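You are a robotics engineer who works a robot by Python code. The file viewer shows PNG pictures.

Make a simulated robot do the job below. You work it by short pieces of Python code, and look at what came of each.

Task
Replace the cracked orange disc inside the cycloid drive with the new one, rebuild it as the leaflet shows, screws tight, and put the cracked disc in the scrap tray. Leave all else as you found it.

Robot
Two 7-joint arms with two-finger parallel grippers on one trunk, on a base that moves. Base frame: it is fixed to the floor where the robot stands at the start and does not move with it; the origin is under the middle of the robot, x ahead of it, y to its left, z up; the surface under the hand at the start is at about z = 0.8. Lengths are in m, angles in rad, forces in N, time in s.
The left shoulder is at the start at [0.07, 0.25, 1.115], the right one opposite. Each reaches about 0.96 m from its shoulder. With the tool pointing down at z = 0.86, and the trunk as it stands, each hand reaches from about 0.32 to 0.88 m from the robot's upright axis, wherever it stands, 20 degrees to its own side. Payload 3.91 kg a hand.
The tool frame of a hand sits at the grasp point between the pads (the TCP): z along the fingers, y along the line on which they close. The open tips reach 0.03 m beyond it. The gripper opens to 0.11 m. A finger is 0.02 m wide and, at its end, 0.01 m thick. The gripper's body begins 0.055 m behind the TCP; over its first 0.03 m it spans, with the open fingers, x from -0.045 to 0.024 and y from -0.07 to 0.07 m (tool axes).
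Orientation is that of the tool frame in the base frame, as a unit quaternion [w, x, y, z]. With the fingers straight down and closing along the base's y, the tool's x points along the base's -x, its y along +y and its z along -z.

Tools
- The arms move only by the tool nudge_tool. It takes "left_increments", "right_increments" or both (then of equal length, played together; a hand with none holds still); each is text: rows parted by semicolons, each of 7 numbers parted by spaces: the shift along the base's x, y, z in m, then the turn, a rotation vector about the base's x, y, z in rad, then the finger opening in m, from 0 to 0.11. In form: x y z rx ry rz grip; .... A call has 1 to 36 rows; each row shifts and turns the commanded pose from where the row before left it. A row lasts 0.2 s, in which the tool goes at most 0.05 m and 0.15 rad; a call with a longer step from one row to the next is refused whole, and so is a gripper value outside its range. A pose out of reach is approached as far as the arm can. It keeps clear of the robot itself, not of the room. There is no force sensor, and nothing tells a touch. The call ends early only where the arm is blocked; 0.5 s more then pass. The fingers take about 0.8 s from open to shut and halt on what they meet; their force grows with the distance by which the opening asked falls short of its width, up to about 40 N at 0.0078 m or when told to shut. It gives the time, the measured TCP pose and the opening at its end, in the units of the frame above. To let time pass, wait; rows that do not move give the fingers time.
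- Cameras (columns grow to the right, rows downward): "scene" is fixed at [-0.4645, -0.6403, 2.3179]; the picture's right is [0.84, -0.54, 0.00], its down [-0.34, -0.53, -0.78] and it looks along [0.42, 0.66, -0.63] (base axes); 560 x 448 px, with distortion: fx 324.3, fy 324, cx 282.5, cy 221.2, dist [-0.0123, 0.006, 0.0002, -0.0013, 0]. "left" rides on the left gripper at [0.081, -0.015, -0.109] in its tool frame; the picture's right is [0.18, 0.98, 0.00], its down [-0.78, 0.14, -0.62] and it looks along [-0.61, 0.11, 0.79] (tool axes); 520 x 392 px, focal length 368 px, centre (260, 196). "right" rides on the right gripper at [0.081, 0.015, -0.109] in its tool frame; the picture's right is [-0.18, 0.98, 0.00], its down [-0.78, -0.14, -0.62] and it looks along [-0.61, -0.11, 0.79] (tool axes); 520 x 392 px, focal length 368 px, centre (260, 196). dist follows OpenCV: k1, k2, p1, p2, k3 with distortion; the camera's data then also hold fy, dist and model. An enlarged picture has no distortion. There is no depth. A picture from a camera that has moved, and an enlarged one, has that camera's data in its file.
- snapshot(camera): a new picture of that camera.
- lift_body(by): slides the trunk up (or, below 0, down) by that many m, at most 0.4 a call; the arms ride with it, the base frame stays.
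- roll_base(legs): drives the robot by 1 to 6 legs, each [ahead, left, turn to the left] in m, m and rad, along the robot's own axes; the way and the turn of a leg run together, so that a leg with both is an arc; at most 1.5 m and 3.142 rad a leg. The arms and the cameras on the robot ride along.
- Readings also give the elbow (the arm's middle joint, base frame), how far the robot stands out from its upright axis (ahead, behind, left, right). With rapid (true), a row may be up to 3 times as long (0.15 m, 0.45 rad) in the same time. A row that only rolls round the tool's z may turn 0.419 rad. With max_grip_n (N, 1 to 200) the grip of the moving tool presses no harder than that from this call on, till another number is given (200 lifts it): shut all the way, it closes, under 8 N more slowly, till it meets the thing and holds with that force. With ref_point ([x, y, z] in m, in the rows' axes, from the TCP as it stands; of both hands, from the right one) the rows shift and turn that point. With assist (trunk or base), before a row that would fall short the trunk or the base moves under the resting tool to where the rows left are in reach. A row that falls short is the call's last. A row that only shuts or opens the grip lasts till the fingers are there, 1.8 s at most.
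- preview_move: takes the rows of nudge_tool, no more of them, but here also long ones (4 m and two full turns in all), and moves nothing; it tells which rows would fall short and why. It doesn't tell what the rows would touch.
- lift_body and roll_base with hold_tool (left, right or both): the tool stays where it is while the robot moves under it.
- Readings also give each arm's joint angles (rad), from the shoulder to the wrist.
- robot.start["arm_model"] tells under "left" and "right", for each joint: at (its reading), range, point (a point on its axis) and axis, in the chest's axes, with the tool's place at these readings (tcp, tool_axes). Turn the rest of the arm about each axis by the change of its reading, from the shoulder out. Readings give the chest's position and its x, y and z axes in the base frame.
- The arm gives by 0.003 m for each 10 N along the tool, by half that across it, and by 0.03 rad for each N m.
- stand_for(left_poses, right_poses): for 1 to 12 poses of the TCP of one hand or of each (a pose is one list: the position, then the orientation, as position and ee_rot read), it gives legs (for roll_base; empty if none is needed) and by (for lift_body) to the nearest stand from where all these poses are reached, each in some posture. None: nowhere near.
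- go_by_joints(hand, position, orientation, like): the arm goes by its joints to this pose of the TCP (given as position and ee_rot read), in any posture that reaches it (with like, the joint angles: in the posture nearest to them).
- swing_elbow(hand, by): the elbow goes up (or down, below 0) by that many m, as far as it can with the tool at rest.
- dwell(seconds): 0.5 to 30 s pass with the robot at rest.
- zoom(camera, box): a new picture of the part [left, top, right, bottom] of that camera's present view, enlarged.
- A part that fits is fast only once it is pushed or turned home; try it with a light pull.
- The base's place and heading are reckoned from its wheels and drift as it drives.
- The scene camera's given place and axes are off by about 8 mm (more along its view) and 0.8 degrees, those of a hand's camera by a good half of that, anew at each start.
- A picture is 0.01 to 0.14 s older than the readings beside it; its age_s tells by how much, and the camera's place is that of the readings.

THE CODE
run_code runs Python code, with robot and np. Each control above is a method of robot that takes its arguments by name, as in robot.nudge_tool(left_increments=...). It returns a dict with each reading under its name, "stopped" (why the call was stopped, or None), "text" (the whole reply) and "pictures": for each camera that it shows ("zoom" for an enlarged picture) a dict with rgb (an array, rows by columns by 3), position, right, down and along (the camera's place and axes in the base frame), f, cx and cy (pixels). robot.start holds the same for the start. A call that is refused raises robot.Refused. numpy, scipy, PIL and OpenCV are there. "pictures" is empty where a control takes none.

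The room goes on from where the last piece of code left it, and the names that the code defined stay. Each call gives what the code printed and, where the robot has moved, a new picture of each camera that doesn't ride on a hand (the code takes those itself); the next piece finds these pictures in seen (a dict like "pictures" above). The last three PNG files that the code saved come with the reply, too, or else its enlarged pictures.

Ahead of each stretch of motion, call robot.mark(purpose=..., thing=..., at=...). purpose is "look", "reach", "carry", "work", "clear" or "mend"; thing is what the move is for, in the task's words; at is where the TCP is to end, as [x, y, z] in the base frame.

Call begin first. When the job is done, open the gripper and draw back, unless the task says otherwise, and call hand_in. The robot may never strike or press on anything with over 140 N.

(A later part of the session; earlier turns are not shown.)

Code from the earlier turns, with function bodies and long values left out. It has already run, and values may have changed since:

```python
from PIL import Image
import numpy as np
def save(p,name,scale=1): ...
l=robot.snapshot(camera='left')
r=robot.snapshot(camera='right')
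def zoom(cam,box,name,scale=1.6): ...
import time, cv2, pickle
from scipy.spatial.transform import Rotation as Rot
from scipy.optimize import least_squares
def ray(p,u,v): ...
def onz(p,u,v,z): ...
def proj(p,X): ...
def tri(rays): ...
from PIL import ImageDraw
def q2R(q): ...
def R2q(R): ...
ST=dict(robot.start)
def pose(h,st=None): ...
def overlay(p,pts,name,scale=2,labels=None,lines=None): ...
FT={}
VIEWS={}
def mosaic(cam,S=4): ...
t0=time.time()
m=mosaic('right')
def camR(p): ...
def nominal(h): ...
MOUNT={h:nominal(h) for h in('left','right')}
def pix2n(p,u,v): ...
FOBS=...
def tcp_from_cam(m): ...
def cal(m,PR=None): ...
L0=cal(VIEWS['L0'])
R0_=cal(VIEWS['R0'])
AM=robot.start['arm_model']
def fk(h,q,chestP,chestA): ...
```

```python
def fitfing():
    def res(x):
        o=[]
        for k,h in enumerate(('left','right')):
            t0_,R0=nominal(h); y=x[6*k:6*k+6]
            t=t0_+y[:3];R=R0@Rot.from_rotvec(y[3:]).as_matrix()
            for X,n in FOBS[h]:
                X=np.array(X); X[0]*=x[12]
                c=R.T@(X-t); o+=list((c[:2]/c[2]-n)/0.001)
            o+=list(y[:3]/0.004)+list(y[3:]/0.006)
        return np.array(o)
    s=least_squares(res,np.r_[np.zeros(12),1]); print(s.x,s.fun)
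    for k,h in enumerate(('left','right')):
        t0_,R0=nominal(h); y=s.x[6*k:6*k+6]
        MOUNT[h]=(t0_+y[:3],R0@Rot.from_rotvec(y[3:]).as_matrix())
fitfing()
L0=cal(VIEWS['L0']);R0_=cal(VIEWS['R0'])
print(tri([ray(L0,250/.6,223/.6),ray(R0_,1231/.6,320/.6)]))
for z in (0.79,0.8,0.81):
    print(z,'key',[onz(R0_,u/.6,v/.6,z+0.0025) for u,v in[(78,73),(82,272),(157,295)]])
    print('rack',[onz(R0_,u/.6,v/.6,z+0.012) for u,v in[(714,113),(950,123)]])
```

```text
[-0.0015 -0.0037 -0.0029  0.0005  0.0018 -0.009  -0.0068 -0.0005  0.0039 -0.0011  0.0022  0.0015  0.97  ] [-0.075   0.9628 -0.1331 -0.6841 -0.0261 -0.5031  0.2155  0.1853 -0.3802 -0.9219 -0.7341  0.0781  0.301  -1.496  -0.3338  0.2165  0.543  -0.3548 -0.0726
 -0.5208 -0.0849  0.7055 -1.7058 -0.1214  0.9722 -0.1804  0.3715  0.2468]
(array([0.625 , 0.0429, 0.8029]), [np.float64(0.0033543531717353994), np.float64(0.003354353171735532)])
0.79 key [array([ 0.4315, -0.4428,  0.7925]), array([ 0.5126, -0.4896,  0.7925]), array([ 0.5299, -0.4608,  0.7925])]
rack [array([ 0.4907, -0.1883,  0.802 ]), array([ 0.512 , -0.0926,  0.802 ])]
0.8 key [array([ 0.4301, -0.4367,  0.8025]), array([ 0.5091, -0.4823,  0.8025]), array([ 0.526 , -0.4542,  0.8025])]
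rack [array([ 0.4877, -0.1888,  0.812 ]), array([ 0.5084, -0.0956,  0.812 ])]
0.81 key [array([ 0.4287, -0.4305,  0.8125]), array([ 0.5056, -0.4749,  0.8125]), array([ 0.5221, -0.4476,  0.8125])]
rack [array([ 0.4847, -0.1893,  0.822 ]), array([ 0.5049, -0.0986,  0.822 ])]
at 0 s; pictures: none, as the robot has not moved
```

```python
RD=np.array([[-1.,0,0],[0,1,0],[0,0,-1]])
def Rz(a): return Rot.from_rotvec([0,0,a]).as_matrix()
def Ry(a): return Rot.from_rotvec([0,a,0]).as_matrix()
def Rx(a): return Rot.from_rotvec([a,0,0]).as_matrix()
def down(yaw_deg): return Rz(np.radians(yaw_deg))@RD
CMD={'left':[np.array([0.515,0.200,1.073]),RD.copy(),0.11],'right':[np.array([0.452,-0.220,1.072]),RD.copy(),0.11]}
LOG=[]
def seg(P0,R0,g0,P1,R1,g1,v=0.04,w=0.13,n=None,ease=True):
    dP=P1-P0; rv=Rot.from_matrix(R1@R0.T).as_rotvec()
    k=max(np.linalg.norm(dP)/v,np.linalg.norm(rv)/w)
    if n is None: n=max(1,int(np.ceil(k-1e-9)))
    if ease and n>=3:
        n+=1; wt=np.ones(n); wt[0]=wt[-1]=0.5
    else: wt=np.ones(n)
    s=np.cumsum(wt)/wt.sum()
    return [(P0+dP*a,Rot.from_rotvec(rv*a).as_matrix()@R0,g0+(g1-g0)*a) for a in s]
def path(h,wps,start=None):
    P,R,g=start or CMD[h]; out=[]
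    for wp in wps:
        P1=np.array(wp['p'],float) if 'p' in wp else P+np.array(wp.get('d',(0,0,0)),float)
        R1=wp.get('R',R); g1=wp.get('g',g)
        out+=seg(P,R,g1 if wp.get('gnow') else g,P1,R1,g1,wp.get('v',0.04),wp.get('w',0.13),wp.get('n'),wp.get('ease',True))
        P,R,g=P1,R1,g1
    return out
def rows(h,poses,start=None):
    P,R,g=start or CMD[h]; o=[]
    for P1,R1,g1 in poses:
        o.append(' '.join('%.6f'%x for x in np.r_[P1-P,Rot.from_matrix(R1@R.T).as_rotvec(),min(0.11,max(0,g1))])); P,R=P1,R1
    return '; '.join(o)
def err(h):
    P,R=pose(h); return (P-CMD[h][0])*1000,Rot.from_matrix(R@CMD[h][1].T).as_rotvec()
def yawof(R): return np.degrees(np.arctan2(-R[1,0],-R[0,0]))
def play(left=None,right=None,quiet=False,**kw):
    global ST
    T={k:list(v) for k,v in(('left',left),('right',right)) if v}
    n=max(len(v) for v in T.values())
    for v in T.values(): v+= [v[-1]]*(n-len(v))
    for i in range(0,n,36):
        a={h+'_increments':rows(h,v[i:i+36]) for h,v in T.items()}
        r_=robot.nudge_tool(**a,**kw)
        ST={**ST,**{k:v for k,v in r_.items() if k!='pictures'}}
        for h,v in T.items(): CMD[h]=list(v[i:i+36][-1])
        LOG.append((dict(ST),{h:[np.array(c) for c in CMD[h]] for h in CMD},list(T)))
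        if r_['stopped']:
            print('STOPPED',r_['stopped']); print(r_['text']); raise RuntimeError('stopped')
    if not quiet:
        for h in T:
            e=err(h); print('t=%.1f'%ST['t'],h,'pos',np.array(ST[h+'_position']),'err mm',np.round(e[0],1),'rot',np.round(e[1],4),'open',ST[h+'_opening'],'q',ST[h+'_joint angles'])
    return r_
def preview(left=None,right=None):
    a={h+'_increments':rows(h,v) for h,v in(('left',left),('right',right)) if v}
    print(robot.preview_move(**a)['text'])
def view(cam,name,S=4):
    W,H=520,392
    base=robot.snapshot(camera=cam)['pictures'][cam]
    out=cv2.resize(base['rgb'],(W*S,H*S))
    bw,bh=W/S,H/S
    for j in range(3):
        for i in range(S):
            p=robot.zoom(camera=cam,box=[i*bw,j*bh,(i+1)*bw,(j+1)*bh])['pictures']['zoom']
            t=p['rgb'].astype(np.float32); ref=out[j*H:(j+1)*H,i*W:(i+1)*W].astype(np.float32)
            gain=ref.reshape(-1,3).mean(0)/t.reshape(-1,3).mean(0)
            out[j*H:(j+1)*H,i*W:(i+1)*W]=np.clip(t*gain,0,255).astype(np.uint8)
    m=dict(base); m.update(rgb=out,f=1470.1,cx=1040.,cy=784.,cam=cam,st=dict(ST),cmd=[np.array(c) for c in CMD[cam]])
    VIEWS[name]=m; return m
def show(m,name,box=None,scale=None,grid=None,gamma=None,pts=None,lines=None):
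    if isinstance(m,str): m=VIEWS[m]
    box=box or (0,0,2080,1100); x0,y0,x1,y1=[int(b) for b in box]
    scale=scale or min(1100/(x1-x0),900/(y1-y0))
    a=m['rgb']
    if gamma: a=(255*(a/255.)**gamma).astype(np.uint8)
    im=Image.fromarray(a).crop((x0,y0,x1,y1)).resize((int((x1-x0)*scale),int((y1-y0)*scale)),Image.BICUBIC)
    d=ImageDraw.Draw(im)
    if grid is None: grid=[g for g in(10,20,50,100,200) if g*scale>=70 or g==200][0]
    if grid:
        for u in range((x0//grid+1)*grid,x1,grid): d.line([((u-x0)*scale,0),((u-x0)*scale,8)],fill=(255,255,0)); d.text(((u-x0)*scale+2,8),str(u),fill=(255,255,0))
        for v in range((y0//grid+1)*grid,y1,grid): d.line([(0,(v-y0)*scale),(8,(v-y0)*scale)],fill=(255,255,0)); d.text((10,(v-y0)*scale-5),str(v),fill=(255,255,0))
    for uv in (pts if pts is not None else []):
        u,v=(uv[0]-x0)*scale,(uv[1]-y0)*scale; d.ellipse([u-2,v-2,u+2,v+2],outline=(255,0,255))
    for L in (lines or []):
        d.line([((u-x0)*scale,(v-y0)*scale) for u,v in L],fill=(0,255,255),width=1)
    if name: im.save(name)
    return im
RH=Rz(np.radians(75))@Ry(-np.pi/2)@RD
print(RH)
pr_=path('right',[dict(p=(0.457,-0.452,0.90),R=down(-30),g=0.04),dict(d=(0,0,-0.07)),dict(d=(0,0,0.1),v=0.1),dict(p=(0.54,-0.08,0.98),R=RH)])
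preview(right=pr_[:36]); print(len(pr_))
preview(left=path('left',[dict(p=(0.55,-0.05,1.12),R=down(-15),g=0.04)]))
```

```text
[[-0.     -0.9659  0.2588]
 [-0.      0.2588  0.9659]
 [-1.      0.     -0.    ]]
every row is in reach
31
every row is in reach
at 0 s; pictures: scene
```

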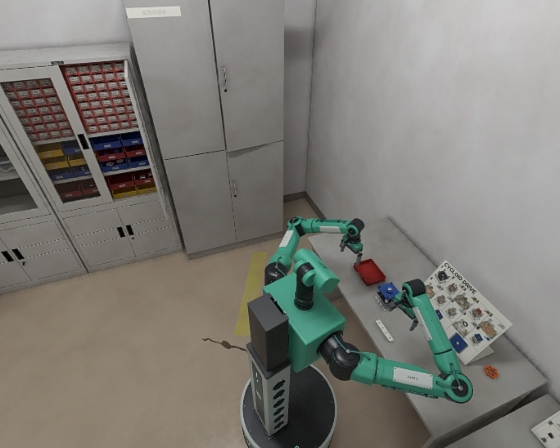

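```python
robot.mark(purpose='reach',thing='hex key',at=[0.457,-0.452,0.83])
play(right=path('right',[dict(p=(0.457,-0.452,0.90),R=down(-30),g=0.04)]),
     left=path('left',[dict(p=(0.56,-0.03,1.11),R=down(-15))]))
view('left','L1');view('right','R1')
for n in('L1','R1'): print(tcp_from_cam(VIEWS[n])[0]-VIEWS[n]['cmd'][0])
show('L1','a.png');show('R1','b.png')
zoom('scene',[400,270,480,350],'c.png',1.8);
print(ST['text'])
```

```text
t=3.0 left pos [ 0.5603 -0.0312  1.112 ] err mm [ 0.3 -1.2  2. ] rot [0.     0.     0.0009] open 0.1098 q [1.827, 0.215, -1.412, 1.497, 1.81, -1.792, 1.068]
t=3.0 right pos [ 0.4534 -0.4498  0.9017] err mm [-3.6  2.2  1.7] rot [-0.0009  0.0044  0.0036] open 0.0395 q [1.26, 1.449, -1.293, 2.068, -1.62, 1.564, -2.005]
[ 0.0008 -0.0008  0.0007]
[-0.0043  0.0005  0.0013]
t: 3.0
left_position: [0.5603, -0.0312, 1.112]
left_ee_rot: [0.0, 0.13, 0.991, 0.0]
left_opening: 0.1098
left_joint angles: [1.827, 0.215, -1.412, 1.497, 1.81, -1.792, 1.068]
left_elbow: [0.4522, 0.3175, 1.219]
right_position: [0.4534, -0.4498, 0.9017]
right_ee_rot: [-0.002, 0.257, 0.966, -0.001]
right_opening: 0.0395
right_joint angles: [1.26, 1.449, -1.293, 2.068, -1.62, 1.564, -2.005]
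right_elbow: [0.1356, -0.6457, 1.0961]
left joints allow a turn about the tool's z of: [4.014, -2.443]
right joints allow a turn about the tool's z of: [4.887, -0.873]
trunk travel left (down, up): [-0.55, 0.39]
robot x, y, heading: [0.0014, 0.0001, -0.001]
stands out: [0.608, 0.29, 0.385, 0.72]
chest position: [0.0039, -0.003, 1.1134]
chest axes: [[1.0, 0.0, -0.0035], [0.0, 1.0, 0.0017], [0.0035, -0.0017, 1.0]]
at 3 s; pictures: scene, a.png, b.png, c.png
```

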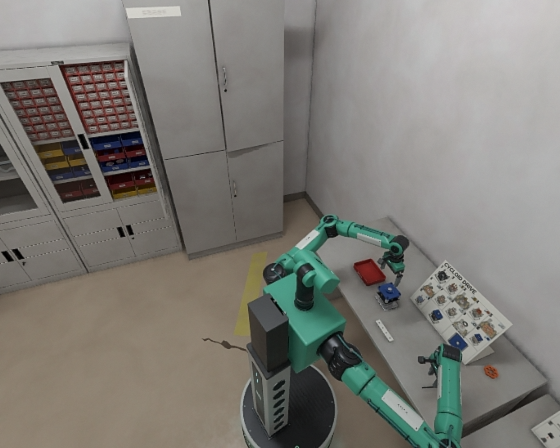

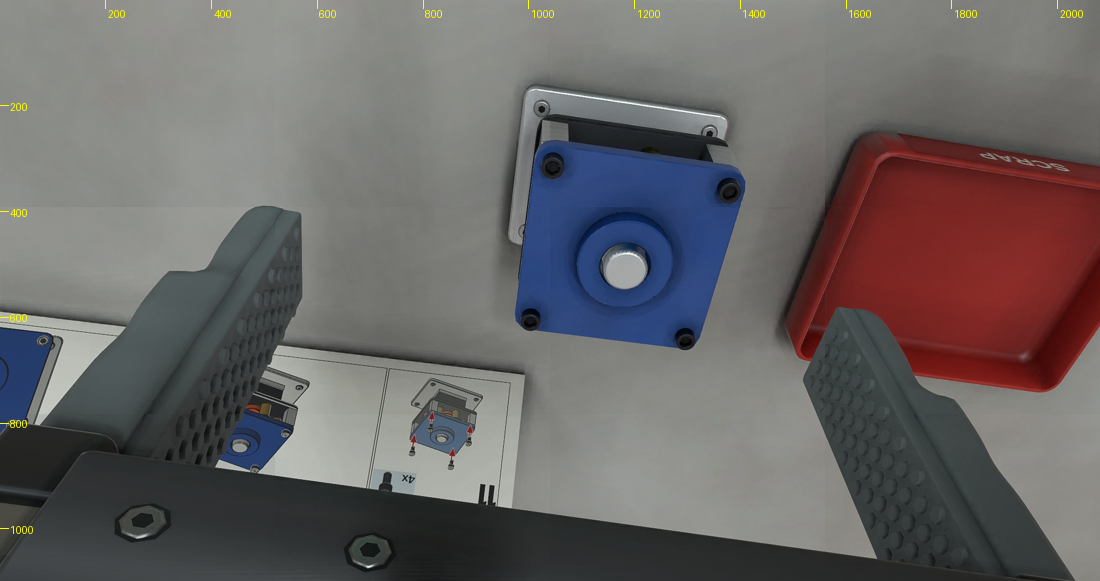

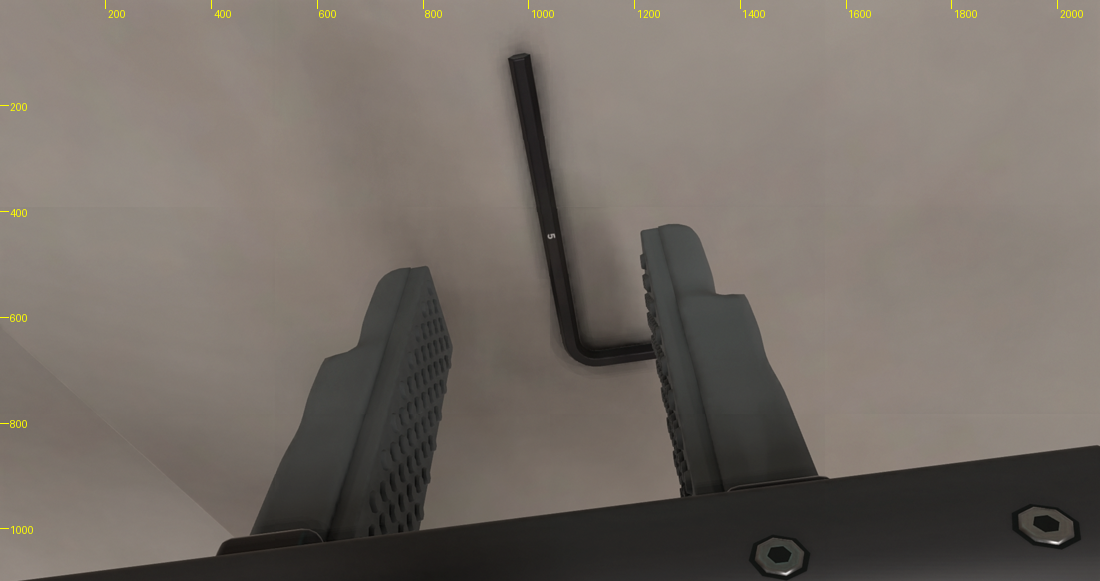

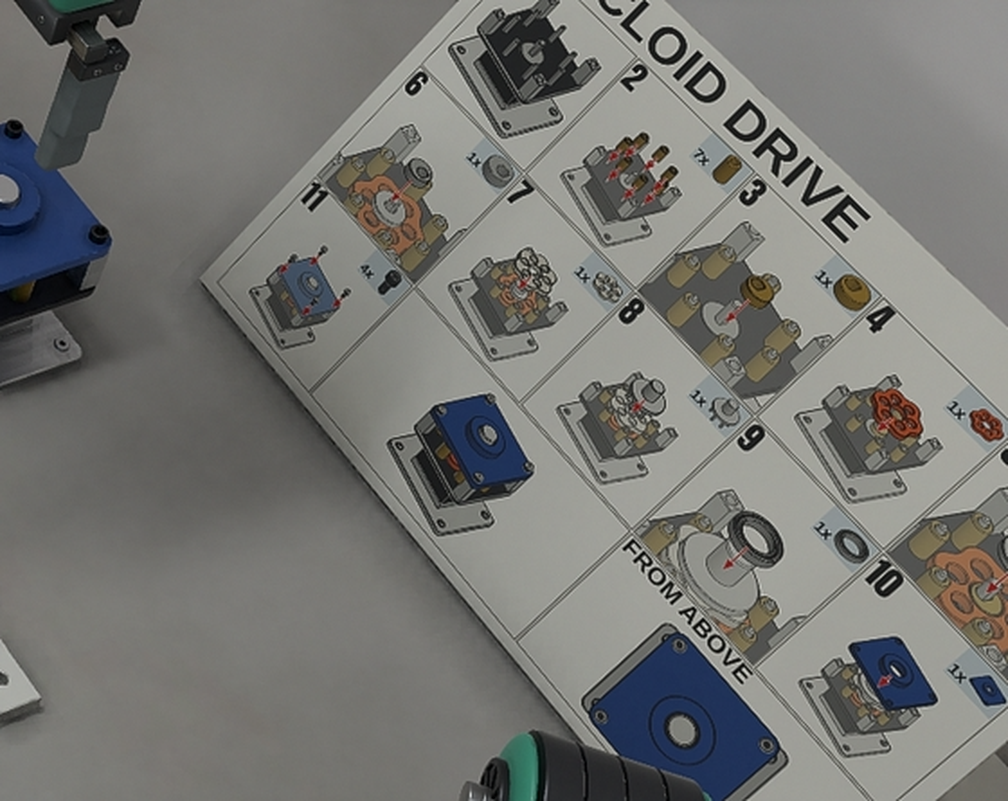

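```python
def zrot(cam,box,ang,scale=2):
    p=robot.zoom(camera=cam,box=box)['pictures']['zoom']
    im=Image.fromarray(p['rgb']).resize((int(p['rgb'].shape[1]*scale),int(p['rgb'].shape[0]*scale)),Image.BICUBIC)
    return im.rotate(ang,Image.BICUBIC)
zrot('scene',[414,272,452,302],42).save('a.png')
zrot('scene',[432,284,470,314],42).save('b.png')
zrot('left',[150,160,250,235],180).save('c.png')
```

```text
at 3 s; pictures: a.png, b.png, c.png
```

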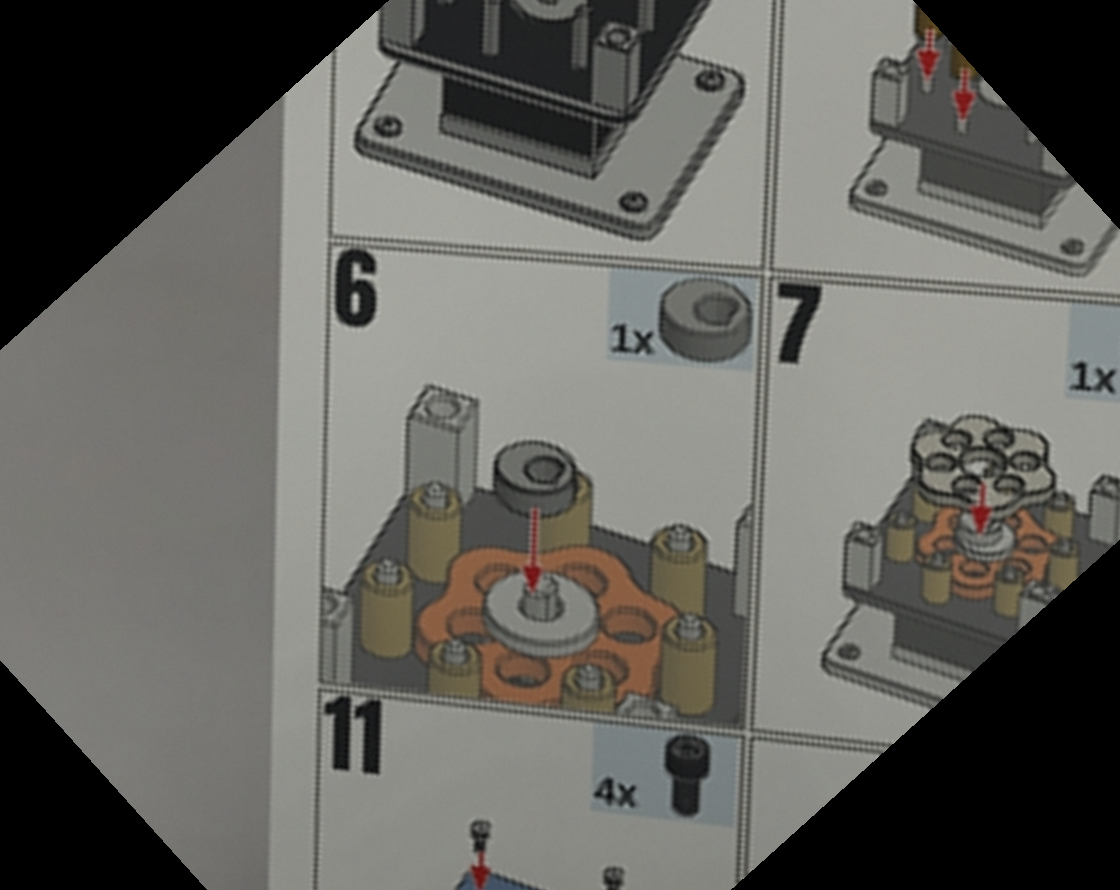

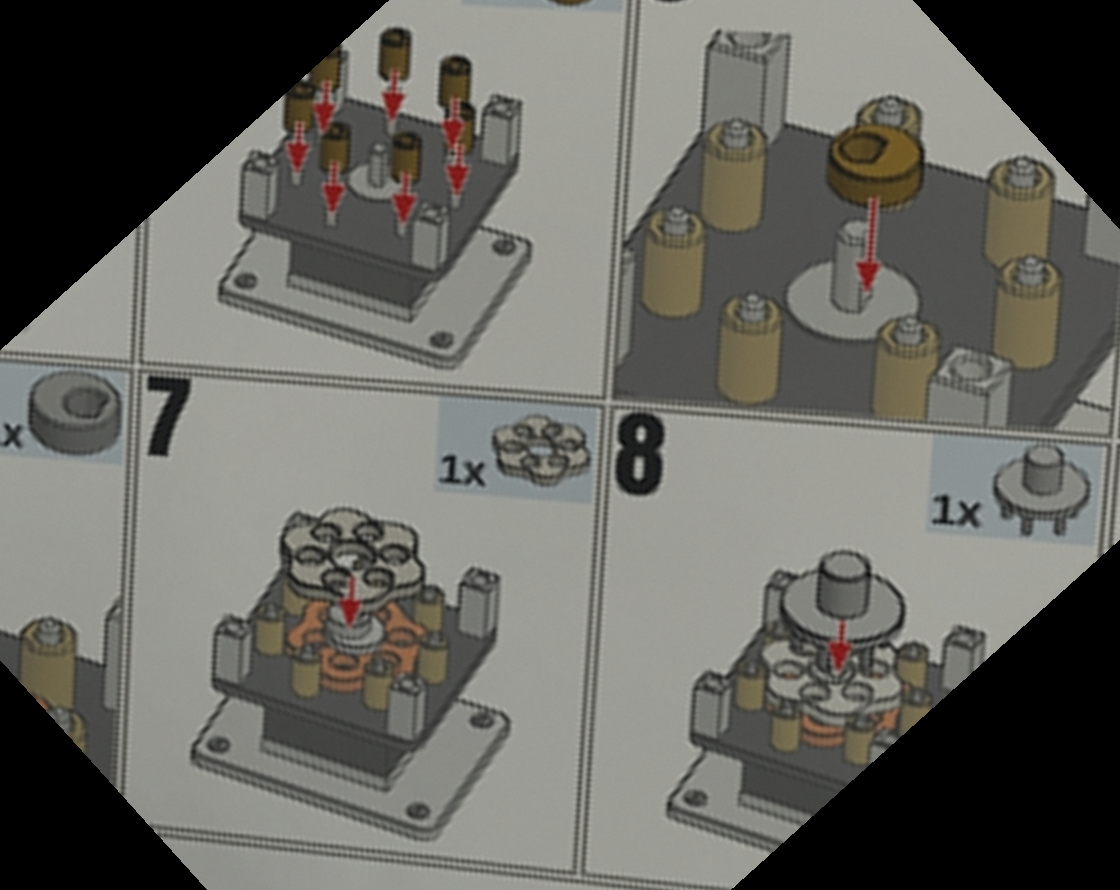

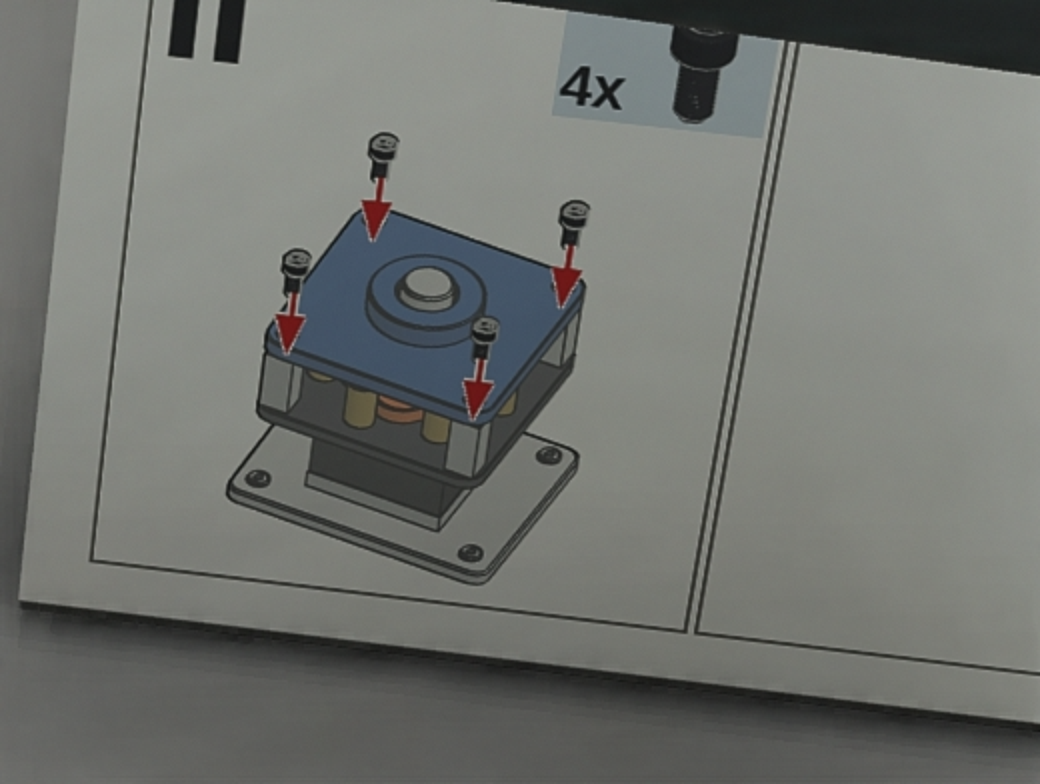

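```python
def strip(ims,name):
    W=sum(i.width for i in ims);H=max(i.height for i in ims)
    o=Image.new('RGB',(W,H));x=0
    for i in ims:o.paste(i,(x,0));x+=i.width
    o.save(name)
strip([show('R0',None,(80,100,300,520),scale=2,gamma=0.6),show('R1',None,(900,70,1260,720),scale=1.3,gamma=0.6)],'a.png')
strip([show('R0',None,(100,100,160,160),scale=5,gamma=0.5),show('R0',None,(100,280,160,340),scale=5,gamma=0.5),show('R1',None,(950,80,1020,150),scale=4.3,gamma=0.5),show('R1',None,(1010,410,1080,480),scale=4.3,gamma=0.5)],'b.png')
show('L1','c.png',(940,130,1440,680),gamma=0.7);
```

```text
at 3 s; pictures: a.png, b.png, c.png
```

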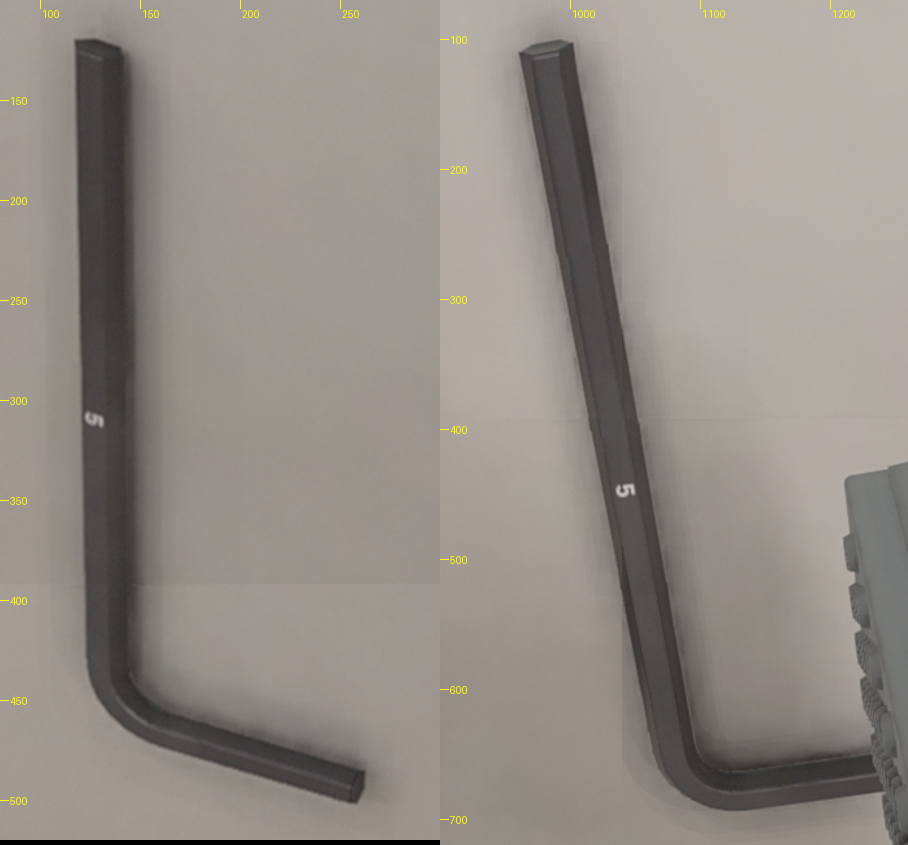

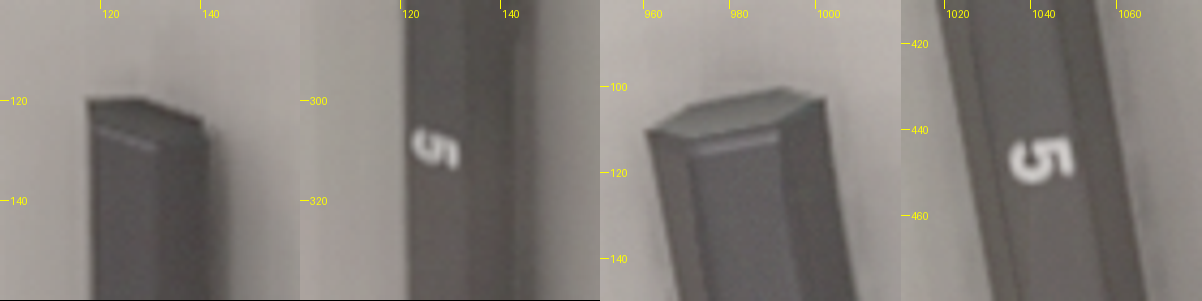

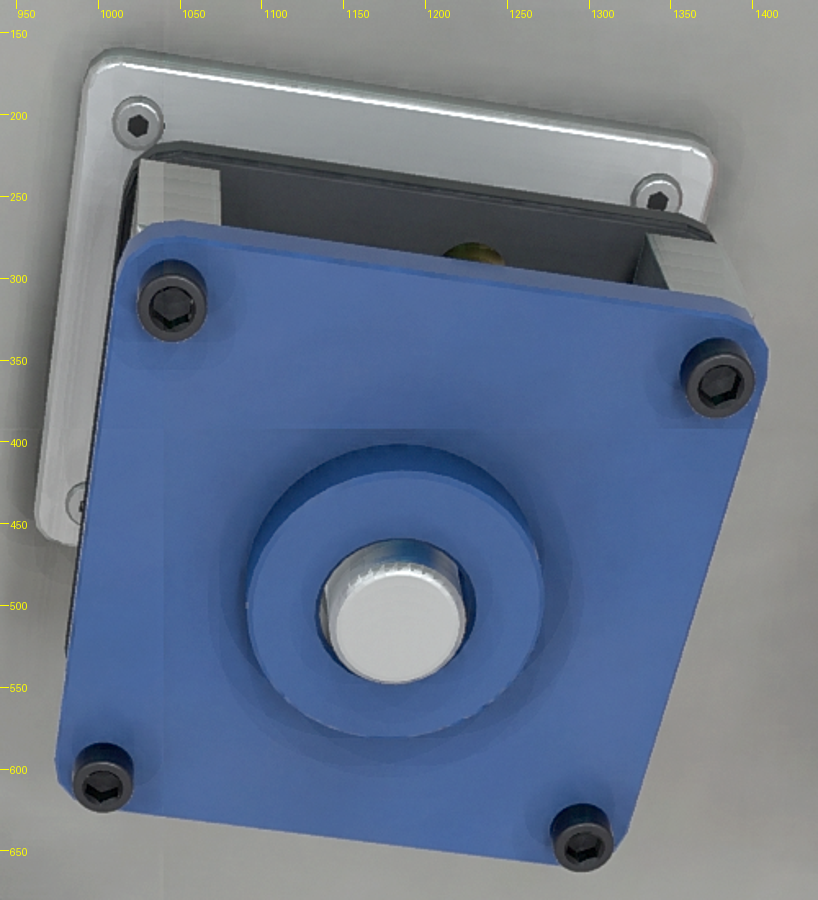

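```python
def patches(lst,name,half=35,scale=4,gamma=0.6,cols=4):
    ims=[show(v,None,(u-half,w-half,u+half,w+half),scale=scale,gamma=gamma,grid=20,pts=[(u,w)]) for v,u,w in lst]
    s=ims[0].width; rws=(len(ims)+cols-1)//cols
    o=Image.new('RGB',(s*min(cols,len(ims)),s*rws))
    for i,im in enumerate(ims): o.paste(im,((i%cols)*s,(i//cols)*s))
    o.save(name)
patches([('L0',60,242),('L0',417,372),('L0',251,511),('R0',2045,533),('L1',1024,206),('L1',1342,253),('L1',1379,365),('R0',1660,727),('L1',1045,317),('L1',1002,610),('L1',1296,646),('R0',582,977),('R0',749,980),('L1',82,644),('R1',812,505),('R1',1212,437)],'a.png',scale=3.5)
```

```text
at 3 s; pictures: a.png
```

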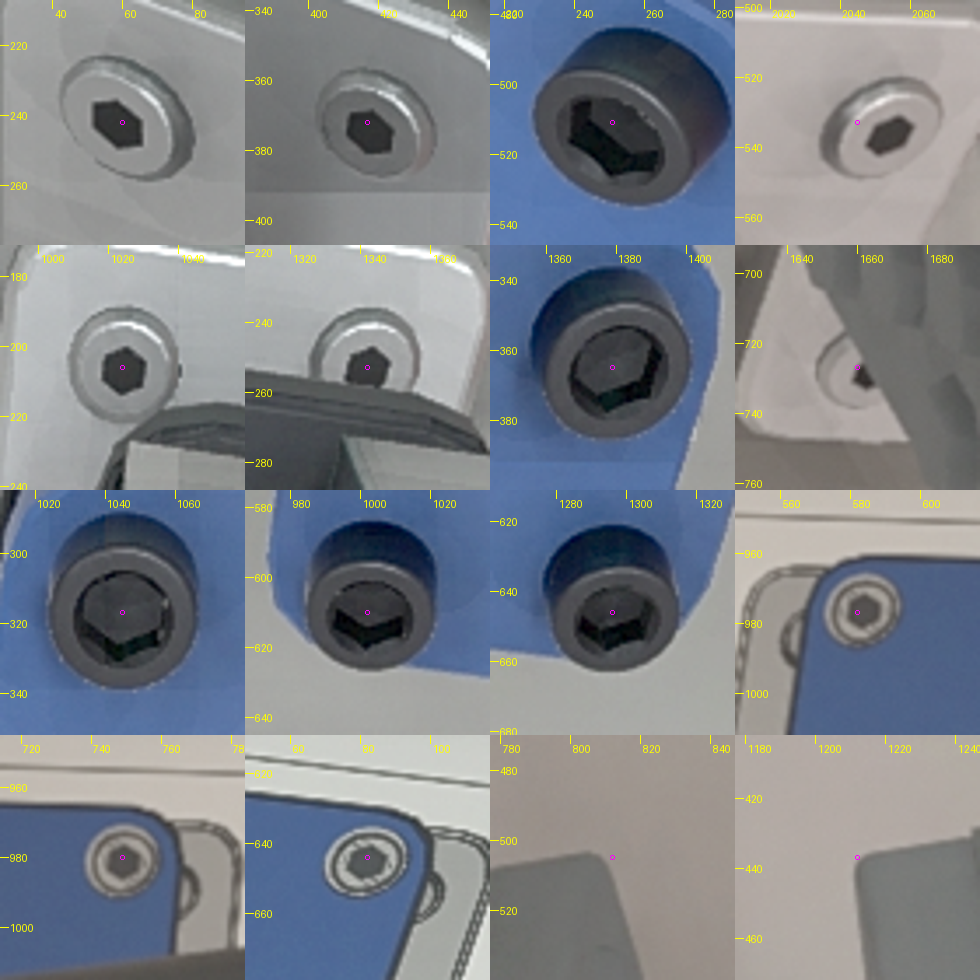

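```python
OBS={}  # point -> {view:(u,v)}
def ob(name,**kw): OBS.setdefault(name,{}).update(kw)
ob('boltNR',L0=(58.4,242.4),L1=(1024.4,206.7))
ob('boltNL',L0=(417.7,374.4),L1=(1342.1,253.4),R0=(2054.3,536.6))
ob('sNL',L0=(251.4,513.1),L1=(1379.7,365.7))
ob('leafA',R0=(749.1,981),L1=(82.1,645.6))
ob('key5',R0=(127.2,309.7),R1=(1042.5,447))
ob('keytip',R0=(125,128),R1=(981.5,111.5))
# finger corners: (sx, sy, opening, normalized pixel)
FING={h:[(np.sign(X[0]),np.sign(X[1]),0.11,n) for X,n in FOBS[h]] for h in FOBS}
FING['right']+=[(1,-1,0.04,pix2n(VIEWS['R1'],809.6,503.4)),(1,1,0.04,pix2n(VIEWS['R1'],1210.7,436.9))]
def readpose(m):
    P1,R1=tcp_from_cam(m); P2,R2=pose(m['cam'],m['st'])
    return (P1+P2)/2, Rot.from_matrix([R1,R2]).mean().as_matrix()
PTS={}; EXTRA=[]; FP=[0.01,0.0]
def BA(verbose=True,sp=0.0008,sr=0.0015):
    names=[n for n in OBS if len(OBS[n])>=2]
    vs=sorted({v for n in names for v in OBS[n]})
    RP={v:readpose(VIEWS[v]) for v in vs}
    X0=[PTS[n] if n in PTS else tri([ray(cal(VIEWS[v],RP[v]),*uv) for v,uv in OBS[n].items()])[0] for n in names]
    NM={h:nominal(h) for h in('left','right')}
    def unpack(x):
        M={h:(NM[h][0]+x[6*k:6*k+3],NM[h][1]@Rot.from_rotvec(x[6*k+3:6*k+6]).as_matrix()) for k,h in enumerate(('left','right'))}
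        d=x[14:14+6*len(vs)].reshape(-1,6); Rs=Rot.from_rotvec(d[:,3:]).as_matrix()
        V={v:(RP[v][0]+d[i,:3],Rs[i]@RP[v][1]) for i,v in enumerate(vs)}
        X=dict(zip(names,x[14+6*len(vs):].reshape(-1,3)))
        return M,V,X,d
    def res(x,rep=False):
        M,V,X,d=unpack(x); o=[]
        for k in range(2): o+=list(x[6*k:6*k+3]/0.004)+list(x[6*k+3:6*k+6]/0.006)
        o+=[x[12]/0.0005,x[13]/0.001]
        for h in FING:
            t,R=M[h]
            for sx,sy,g,n in FING[h]:
                c=R.T@(np.array([sx*(0.01+x[12]),sy*(g/2+x[13]),0.03])-t); e=(c[:2]/c[2]-n)/0.0012; o+=list(e)
                if rep and verbose>1: print(h,sx,sy,g,e)
        o+=list((d[:,:3]/sp).ravel())+list((d[:,3:]/sr).ravel())
        for n in names:
            for v,uv in OBS[n].items():
                m=VIEWS[v]; t,Rm=M[m['cam']]; P,R=V[v]
                c=Rm.T@(R.T@(X[n]-P)-t); e=(c[:2]/c[2]-pix2n(m,*uv))*1470/0.7; o+=list(e)
                if rep and np.abs(e).max()>2: print('  res',n,v,e*0.7)
        for f in EXTRA: o+=list(np.atleast_1d(f(X)))
        return np.array(o)
    x0=np.r_[np.zeros(14+6*len(vs)),np.ravel(X0)]
    s=least_squares(res,x0,x_scale=0.001)
    M,V,X,d=unpack(s.x); res(s.x,True)
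    C=np.sqrt(np.diag(np.linalg.inv(s.jac.T@s.jac)))
    MOUNT.update(M); PTS.update(X); FP[:]=[0.01+s.x[12],s.x[13]]
    for v in vs: VIEWS[v]['PR']=V[v]
    print('cost',2*s.cost,'dof',len(s.fun)-len(s.x))
    if verbose:
        print('mount',s.x[:14]*1000); print('sd',C[:14]*1000)
        for i,v in enumerate(vs): print(v,np.round(d[i]*1000,1))
        for i,n in enumerate(names): print(n,X[n],np.round(C[14+6*len(vs)+3*i:][:3]*1000,1))
def V(n):
    m=VIEWS[n]; return cal(m,m.get('PR') or readpose(m))
BA(2)
z=PTS['sNL'][2]
S0={n:onz(V('L1'),*uv,z) for n,uv in dict(NL=(1379.7,365.7),NR=(1044.9,318.6),FR=(1002.7,611),FL=(1296.1,647.6)).items()}
print(S0,[np.linalg.norm(S0[a]-S0[b]) for a,b in(('NL','NR'),('NR','FR'),('FR','FL'),('FL','NL'),('NL','FR'),('NR','FL'))])
```

```text
left 1.0 -1.0 0.11 [-0.3256  1.0494]
left -1.0 -1.0 0.11 [ 0.0504 -0.9998]
left 1.0 1.0 0.11 [ 0.0893 -0.1929]
left -1.0 1.0 0.11 [ 0.2774 -0.0814]
right 1.0 -1.0 0.11 [-0.1292  0.2197]
right -1.0 -1.0 0.11 [ 0.3395 -0.1004]
right 1.0 1.0 0.11 [-0.2466 -0.0214]
right -1.0 1.0 0.11 [0.0331 1.188 ]
right 1 -1 0.04 [ 0.0425 -0.5771]
right 1 1 0.04 [-0.0154 -0.4459]
cost 18.49524410038554 dof 28
mount [  0.6921  -3.1645  -4.1325  -6.9671  -3.4249 -10.5768  -6.8699   0.0708   1.7376   5.7143  -0.7308  -0.209   -0.1982   0.6831]
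sd [0.6612 0.8289 0.6956 4.2934 4.3207 1.4835 0.6103 0.5188 0.6642 3.8777 2.9149 1.4779 0.079  0.1989]
L0 [ 0.2  0.1  0.3 -0.2  0.1 -0.2]
L1 [ 0.3 -0.3 -0.2 -0.4 -0.7  0.2]
R0 [-0.5 -0.   0.1 -0.4  0.6  0.6]
R1 [ 0.   0.3 -0.3  0.1  0.  -0.1]
boltNR [ 0.6041 -0.0461  0.8066] [1.8 1.  2.7]
boltNL [0.6235 0.042  0.8062] [1.7 1.2 2.2]
sNL [0.6182 0.0369 0.897 ] [1.3 0.9 1.8]
leafA [ 0.7199 -0.3702  0.8161] [3.9 2.3 4.2]
key5 [ 0.4675 -0.4604  0.8062] [1.1 1.2 2.4]
keytip [ 0.427  -0.4368  0.8061] [0.9 1.  2.3]
{'NL': array([0.6183, 0.0369, 0.897 ]), 'NR': array([ 0.6016, -0.0396,  0.897 ]), 'FR': array([ 0.6782, -0.0563,  0.897 ]), 'FL': array([0.6949, 0.0201, 0.897 ])} [np.float64(0.07823450319823712), np.float64(0.07841712499918074), np.float64(0.07813801640925845), np.float64(0.07841487658086617), np.float64(0.11075684974644329), np.float64(0.11071240391523626)]
at 3 s; pictures: none, as the robot has not moved
```

```python
v=V('R1'); print('depth',(PTS['keytip']-v['position'])@v['along'])
kd=PTS['key5']-PTS['keytip'];kd[2]=0;kd/=np.linalg.norm(kd); print(np.degrees(np.arctan2(kd[1],kd[0])))
KG=PTS['keytip']+kd*0.030
off=VIEWS['R1']['PR'][0]-CMD['right'][0]; print(off)
play(right=path('right',[dict(p=np.r_[KG[:2],0.842]-off,R=down(-30.4),g=0.022,v=0.025)]))
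view('right','R2'); show('R2','a.png',(700,0,1500,900),gamma=0.6,pts=proj(V('R2'),np.array([PTS['key5'],PTS['keytip']])))
print(readpose(VIEWS['R2'])[0]-CMD['right'][0])
```

```text
depth 0.1891439724329531
-30.305191551859618
[-0.0039  0.0016  0.0012]
t=4.3 right pos [ 0.4536 -0.4513  0.8426] err mm [-3.2  2.3  1.8] rot [0.0049 0.0028 0.0023] open 0.0219 q [1.157, 1.436, -1.347, 2.042, -1.702, 1.426, -2.005]
[-0.0029  0.0009  0.0011]
at 4 s; pictures: scene, a.png
```

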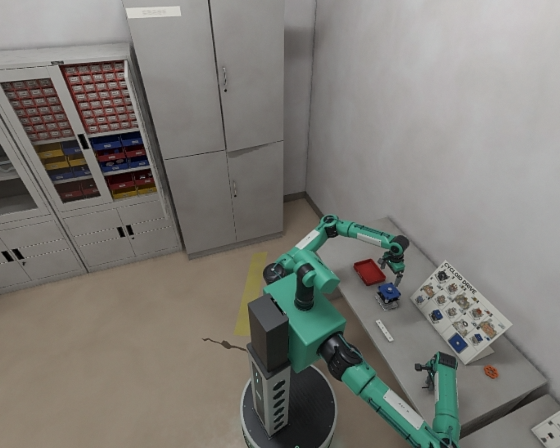

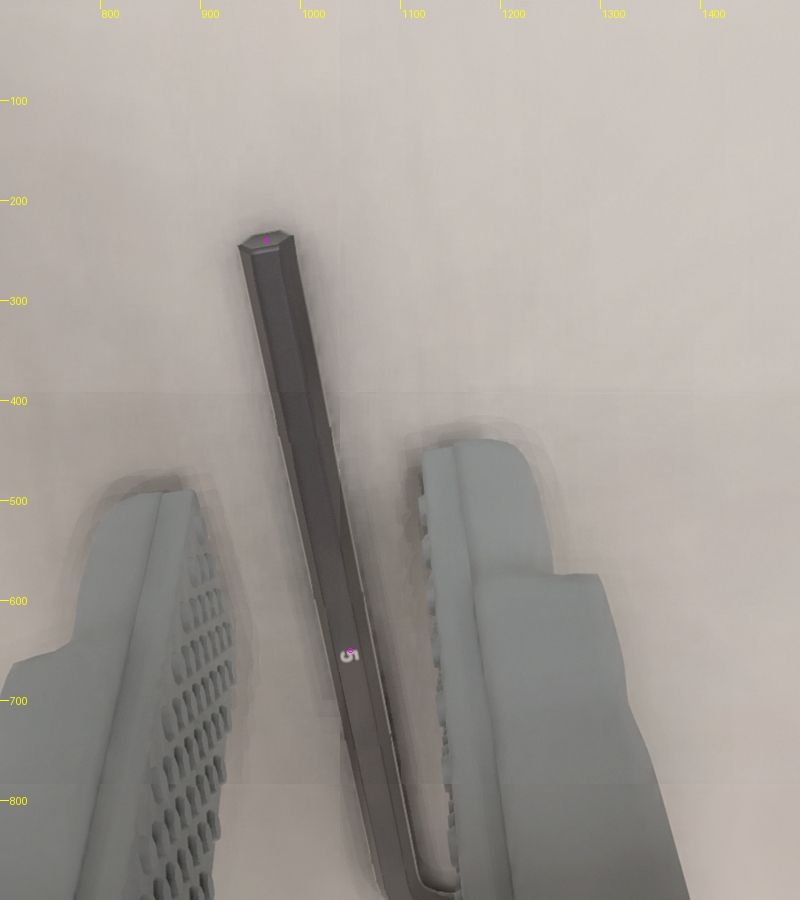

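```python
ob('key5',R2=(1049.5,656)); ob('keytip',R2=(965,247))
BA()
P,R=VIEWS['R2']['PR']
print('in tool',R.T@(PTS['keytip']-P),R.T@(PTS['key5']-P))
```

```text
cost 18.956208823389957 dof 32
mount [  0.7917  -3.0855  -4.11    -7.4816  -3.9427 -10.7344  -6.8081   0.1849   1.7691   5.1766  -1.3054  -0.397   -0.1952   0.6882]
sd [0.6339 0.8201 0.6888 4.1275 4.2505 1.4593 0.581  0.4774 0.6532 3.6135 2.6736 1.4446 0.0788 0.1986]
L0 [ 0.2  0.1  0.3 -0.2  0.1 -0.1]
L1 [ 0.3 -0.4 -0.1 -0.5 -0.7  0.2]
R0 [-0.5 -0.1  0.2 -0.5  0.5  0.6]
R1 [ 0.1  0.2 -0.1  0.1 -0.  -0.1]
R2 [-0.1  0.2 -0.3  0.   0.   0. ]
boltNR [ 0.6043 -0.0464  0.8065] [1.8 0.9 2.7]
boltNL [0.6238 0.0418 0.806 ] [1.6 1.1 2.2]
sNL [0.6184 0.0367 0.8969] [1.3 0.9 1.7]
leafA [ 0.72   -0.3705  0.8164] [3.9 2.2 4.1]
key5 [ 0.4674 -0.4605  0.8068] [0.8 0.9 1.7]
keytip [ 0.4271 -0.4369  0.8066] [0.7 0.7 1.7]
in tool [ 0.0307 -0.0001  0.0352] [-0.016  -0.0001  0.0348]
at 4 s; pictures: none, as the robot has not moved
```

```python
play(right=path('right',[dict(d=(0,0,-0.0097),g=0.014,n=2,ease=False),dict(g=0.0,n=1)]))
robot.mark(purpose='carry',thing='hex key',at=[0.559,-0.059,0.98])
play(right=path('right',[dict(d=(0,0.005,0.04),n=2)]))
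view('right','R3'); show('R3','a.png',(700,0,1500,1000),gamma=0.6)
```

```text
t=5.5 right pos [ 0.4549 -0.4518  0.8312] err mm [-1.9  1.8  0.1] rot [-0.0049 -0.0028  0.0047] open 0.0043 q [1.143, 1.431, -1.356, 2.039, -1.726, 1.412, -2.0]
t=6.4 right pos [ 0.4542 -0.4474  0.872 ] err mm [-2.6  1.2  0.9] rot [-0.0039  0.001   0.0023] open 0.0043 q [1.218, 1.438, -1.339, 2.063, -1.674, 1.491, -1.991]
at 6 s; pictures: scene, a.png
```

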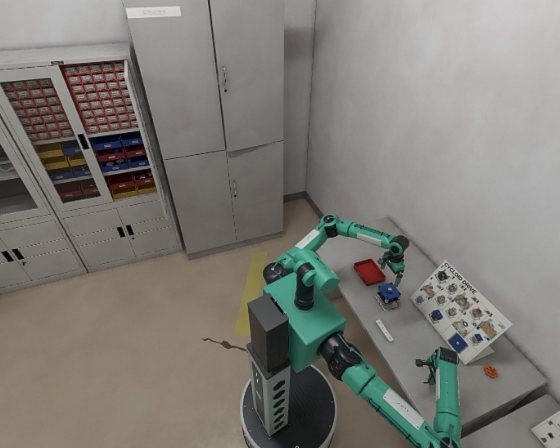

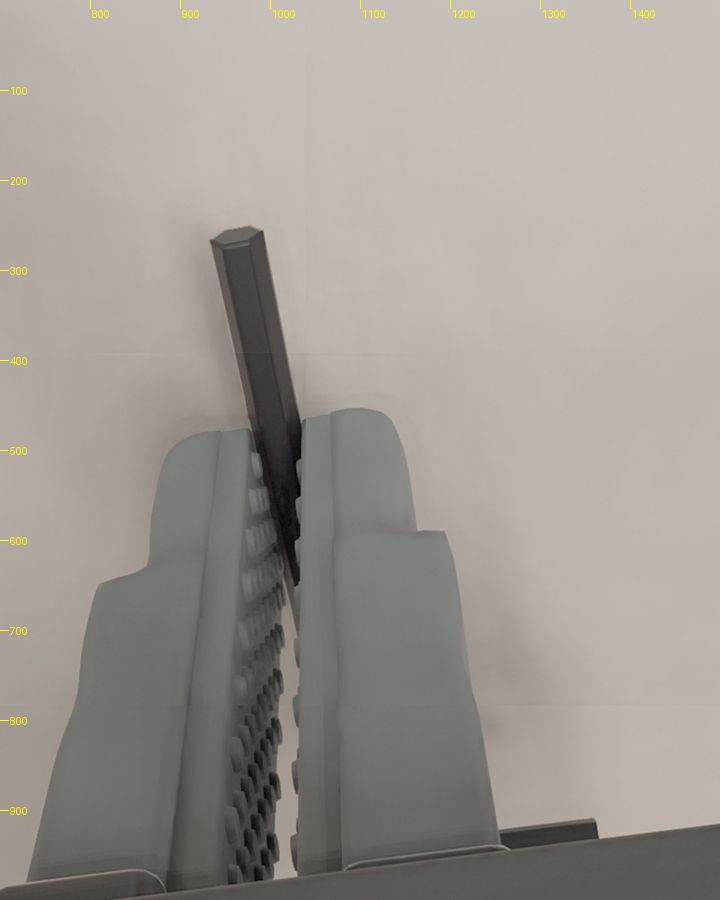

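```python
def intool(m,u,v,depth=None,plane=None):
    t,R=MOUNT[m['cam']]; d=R@np.r_[pix2n(m,u,v),1]
    if depth is not None: return t+d*depth
    ax,val=plane; return t+d*(val-t[ax])/d[ax]
print(intool(VIEWS['R3'],962.5,261,0.1372),intool(VIEWS['R3'],962.5,261,plane=(2,0.0278)),intool(VIEWS['R3'],1362,922,plane=(2,0.0278)))
off=np.array([-0.003,0.0012,0.001])
Rmid=Rot.from_rotvec(0.15*Rot.from_matrix(RH@CMD['right'][1].T).as_rotvec()).as_matrix()@CMD['right'][1]
pp=path('right',[dict(d=(0.01,0.03,0.06),R=Rmid,ease=False),dict(p=np.array([0.559,-0.059,0.98])-off,R=RH,v=0.03)])
preview(right=pp)
```

```text
[ 0.0308 -0.0002  0.0311] [0.0318 0.0002 0.0278] [-0.0573  0.0323  0.0278]
every row is in reach
at 6 s; pictures: scene
```

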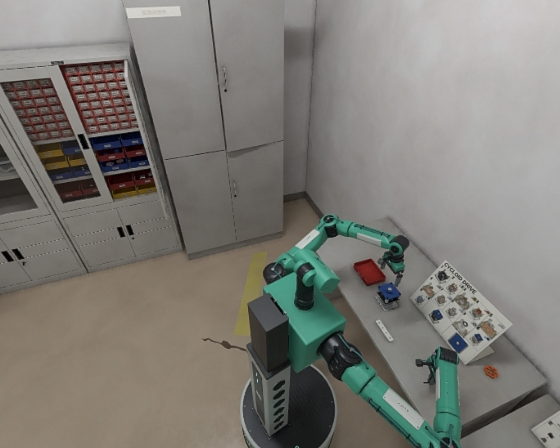

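```python
from scipy.ndimage import map_coordinates, gaussian_filter
def gray(m): 
    if 'g' not in m: m['g']=m['rgb'].astype(np.float32).mean(2)
    return m['g']
def samp(g,u,v): return map_coordinates(g,[np.asarray(v)-0.5,np.asarray(u)-0.5],order=1,mode='nearest')
def edge_line(m,a,b,half=8,n=30,sign=0):
    g=gray(m); a=np.array(a,float);b=np.array(b,float);t=(b-a)/np.linalg.norm(b-a);nn=np.array([-t[1],t[0]])
    s=np.arange(-half,half+.01,.25); P=[]
    for k in np.linspace(0,1,n):
        c=a+(b-a)*k
        pr=np.mean([samp(g,c[0]+s*nn[0]+j*t[0],c[1]+s*nn[1]+j*t[1]) for j in(-1,0,1)],0)
        d=np.gradient(gaussian_filter(pr,3)); d=np.abs(d) if sign==0 else d*sign
        i=int(np.argmax(d[1:-1]))+1; dd=(d[i-1]-d[i+1])/(2*(d[i-1]-2*d[i]+d[i+1])+1e-9)
        P.append(c+nn*(s[i]+np.clip(dd,-1,1)*.25))
    P=np.array(P); vx,vy,x0,y0=cv2.fitLine(P.astype(np.float32),cv2.DIST_HUBER,0,.01,.01).ravel()
    return np.array([x0,y0]),np.array([vx,vy])*np.sign(vx*t[0]+vy*t[1])
def line_plane(m,L):
    t,R=MOUNT[m['cam']]; a=R@np.r_[pix2n(m,*L[0]),1]; b=R@np.r_[pix2n(m,*(L[0]+100*L[1])),1]
    n=np.cross(a,b); return n/np.linalg.norm(n)
for nm,e1,e2 in(('R1',((962,120),(1012,380)),((1004,115),(1048,380))),('R2',((940,256),(965,380)),((996,250),(1022,380))),('R3',((935,276),(959,385)),((994,268),(1019,385)))):
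    m=VIEWS[nm]; n1=line_plane(m,edge_line(m,*e1,half=6)); n2=line_plane(m,edge_line(m,*e2,half=6))
    t=MOUNT['right'][0]; o=[]
    for x in(0.03,0.02):
        # edges at y=-+w/2, unknown y0,z
        w=0.00558
        A=np.array([n1[1:],n2[1:]]); b=np.array([n1@t-n1[0]*x+n1[1]*w/2,n2@t-n2[0]*x-n2[1]*w/2]); o.append(np.linalg.solve(A,b))
    print(nm,o,readpose(m)[0])
strip([show('R3',None,(920,230,1080,520),scale=3,gamma=0.6),show('R2',None,(920,210,1080,500),scale=3,gamma=0.6)],'a.png')
zoom('scene',[415,355,455,395],'b.png',1.5);
```

```text
R1 [array([-0.0014,  0.1023]), array([-0.0015,  0.1028])] [ 0.4531 -0.4506  0.9015]
R2 [array([-0.0008,  0.0427]), array([-0.0008,  0.0425])] [ 0.4539 -0.4527  0.8419]
R3 [array([-0.0001,  0.0301]), array([-0.0002,  0.0311])] [ 0.4541 -0.4481  0.8718]
at 6 s; pictures: a.png, b.png
```

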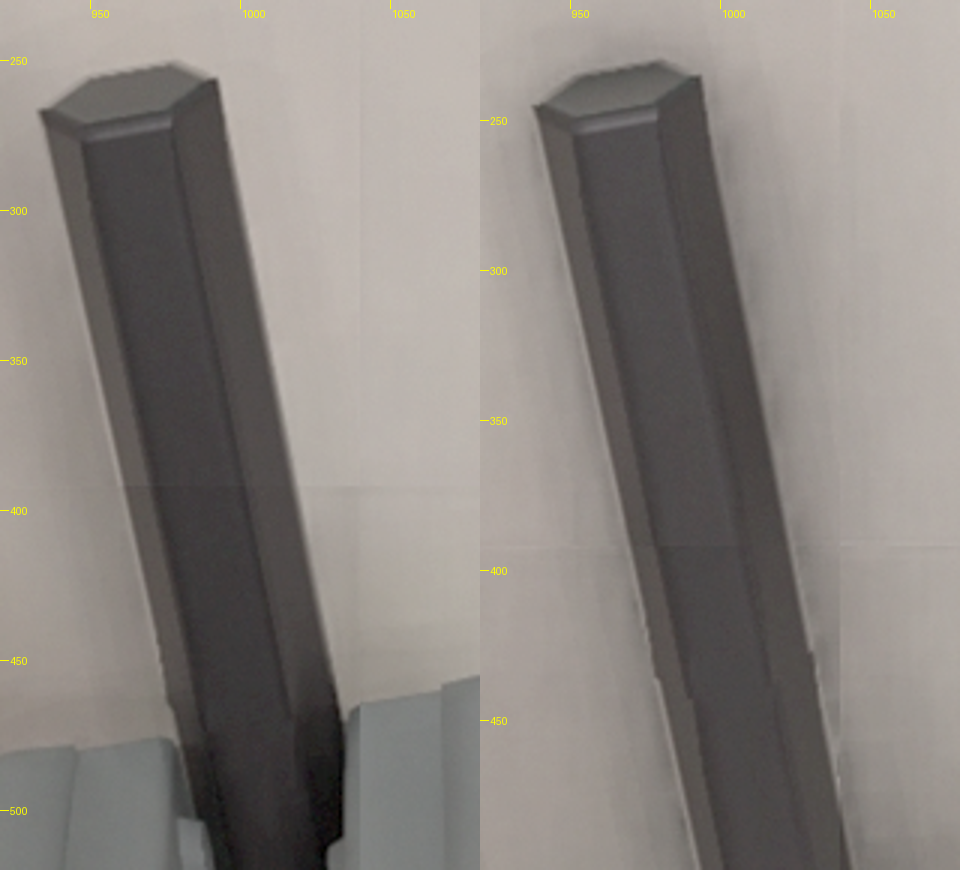

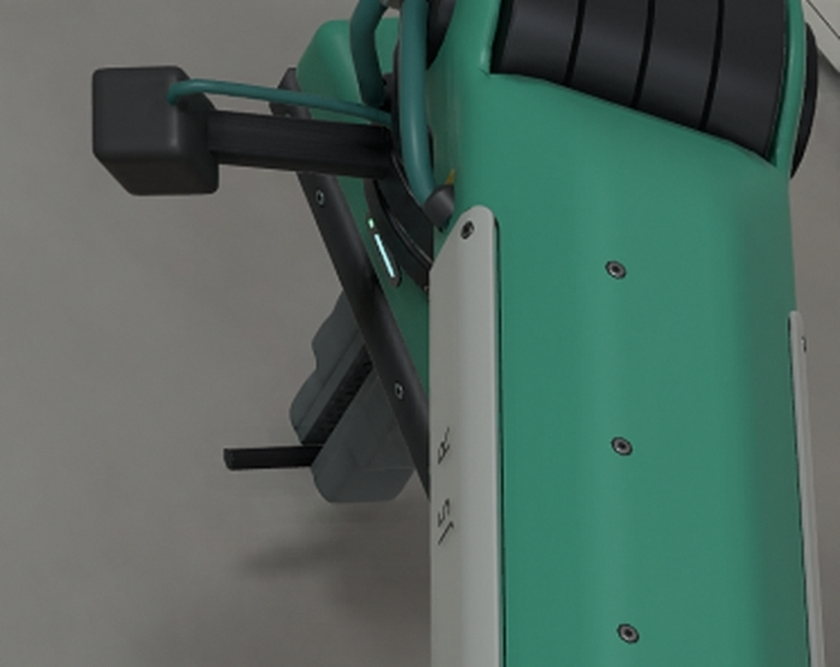

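```python
play(right=pp)
view('left','L2');view('right','R4')
show('L2','a.png',gamma=0.7);show('R4','b.png',gamma=0.7)
zoom('scene',[365,255,435,315],'c.png',1.6);
```

```text
t=11.0 right pos [ 0.5587 -0.0591  0.9802] err mm [-3.3  1.1  1.2] rot [0.0054 0.0023 0.006 ] open 0.0043 q [1.62, 0.864, -2.016, 1.977, -2.152, -0.429, -2.733]
at 11 s; pictures: scene, a.png, b.png, c.png
```

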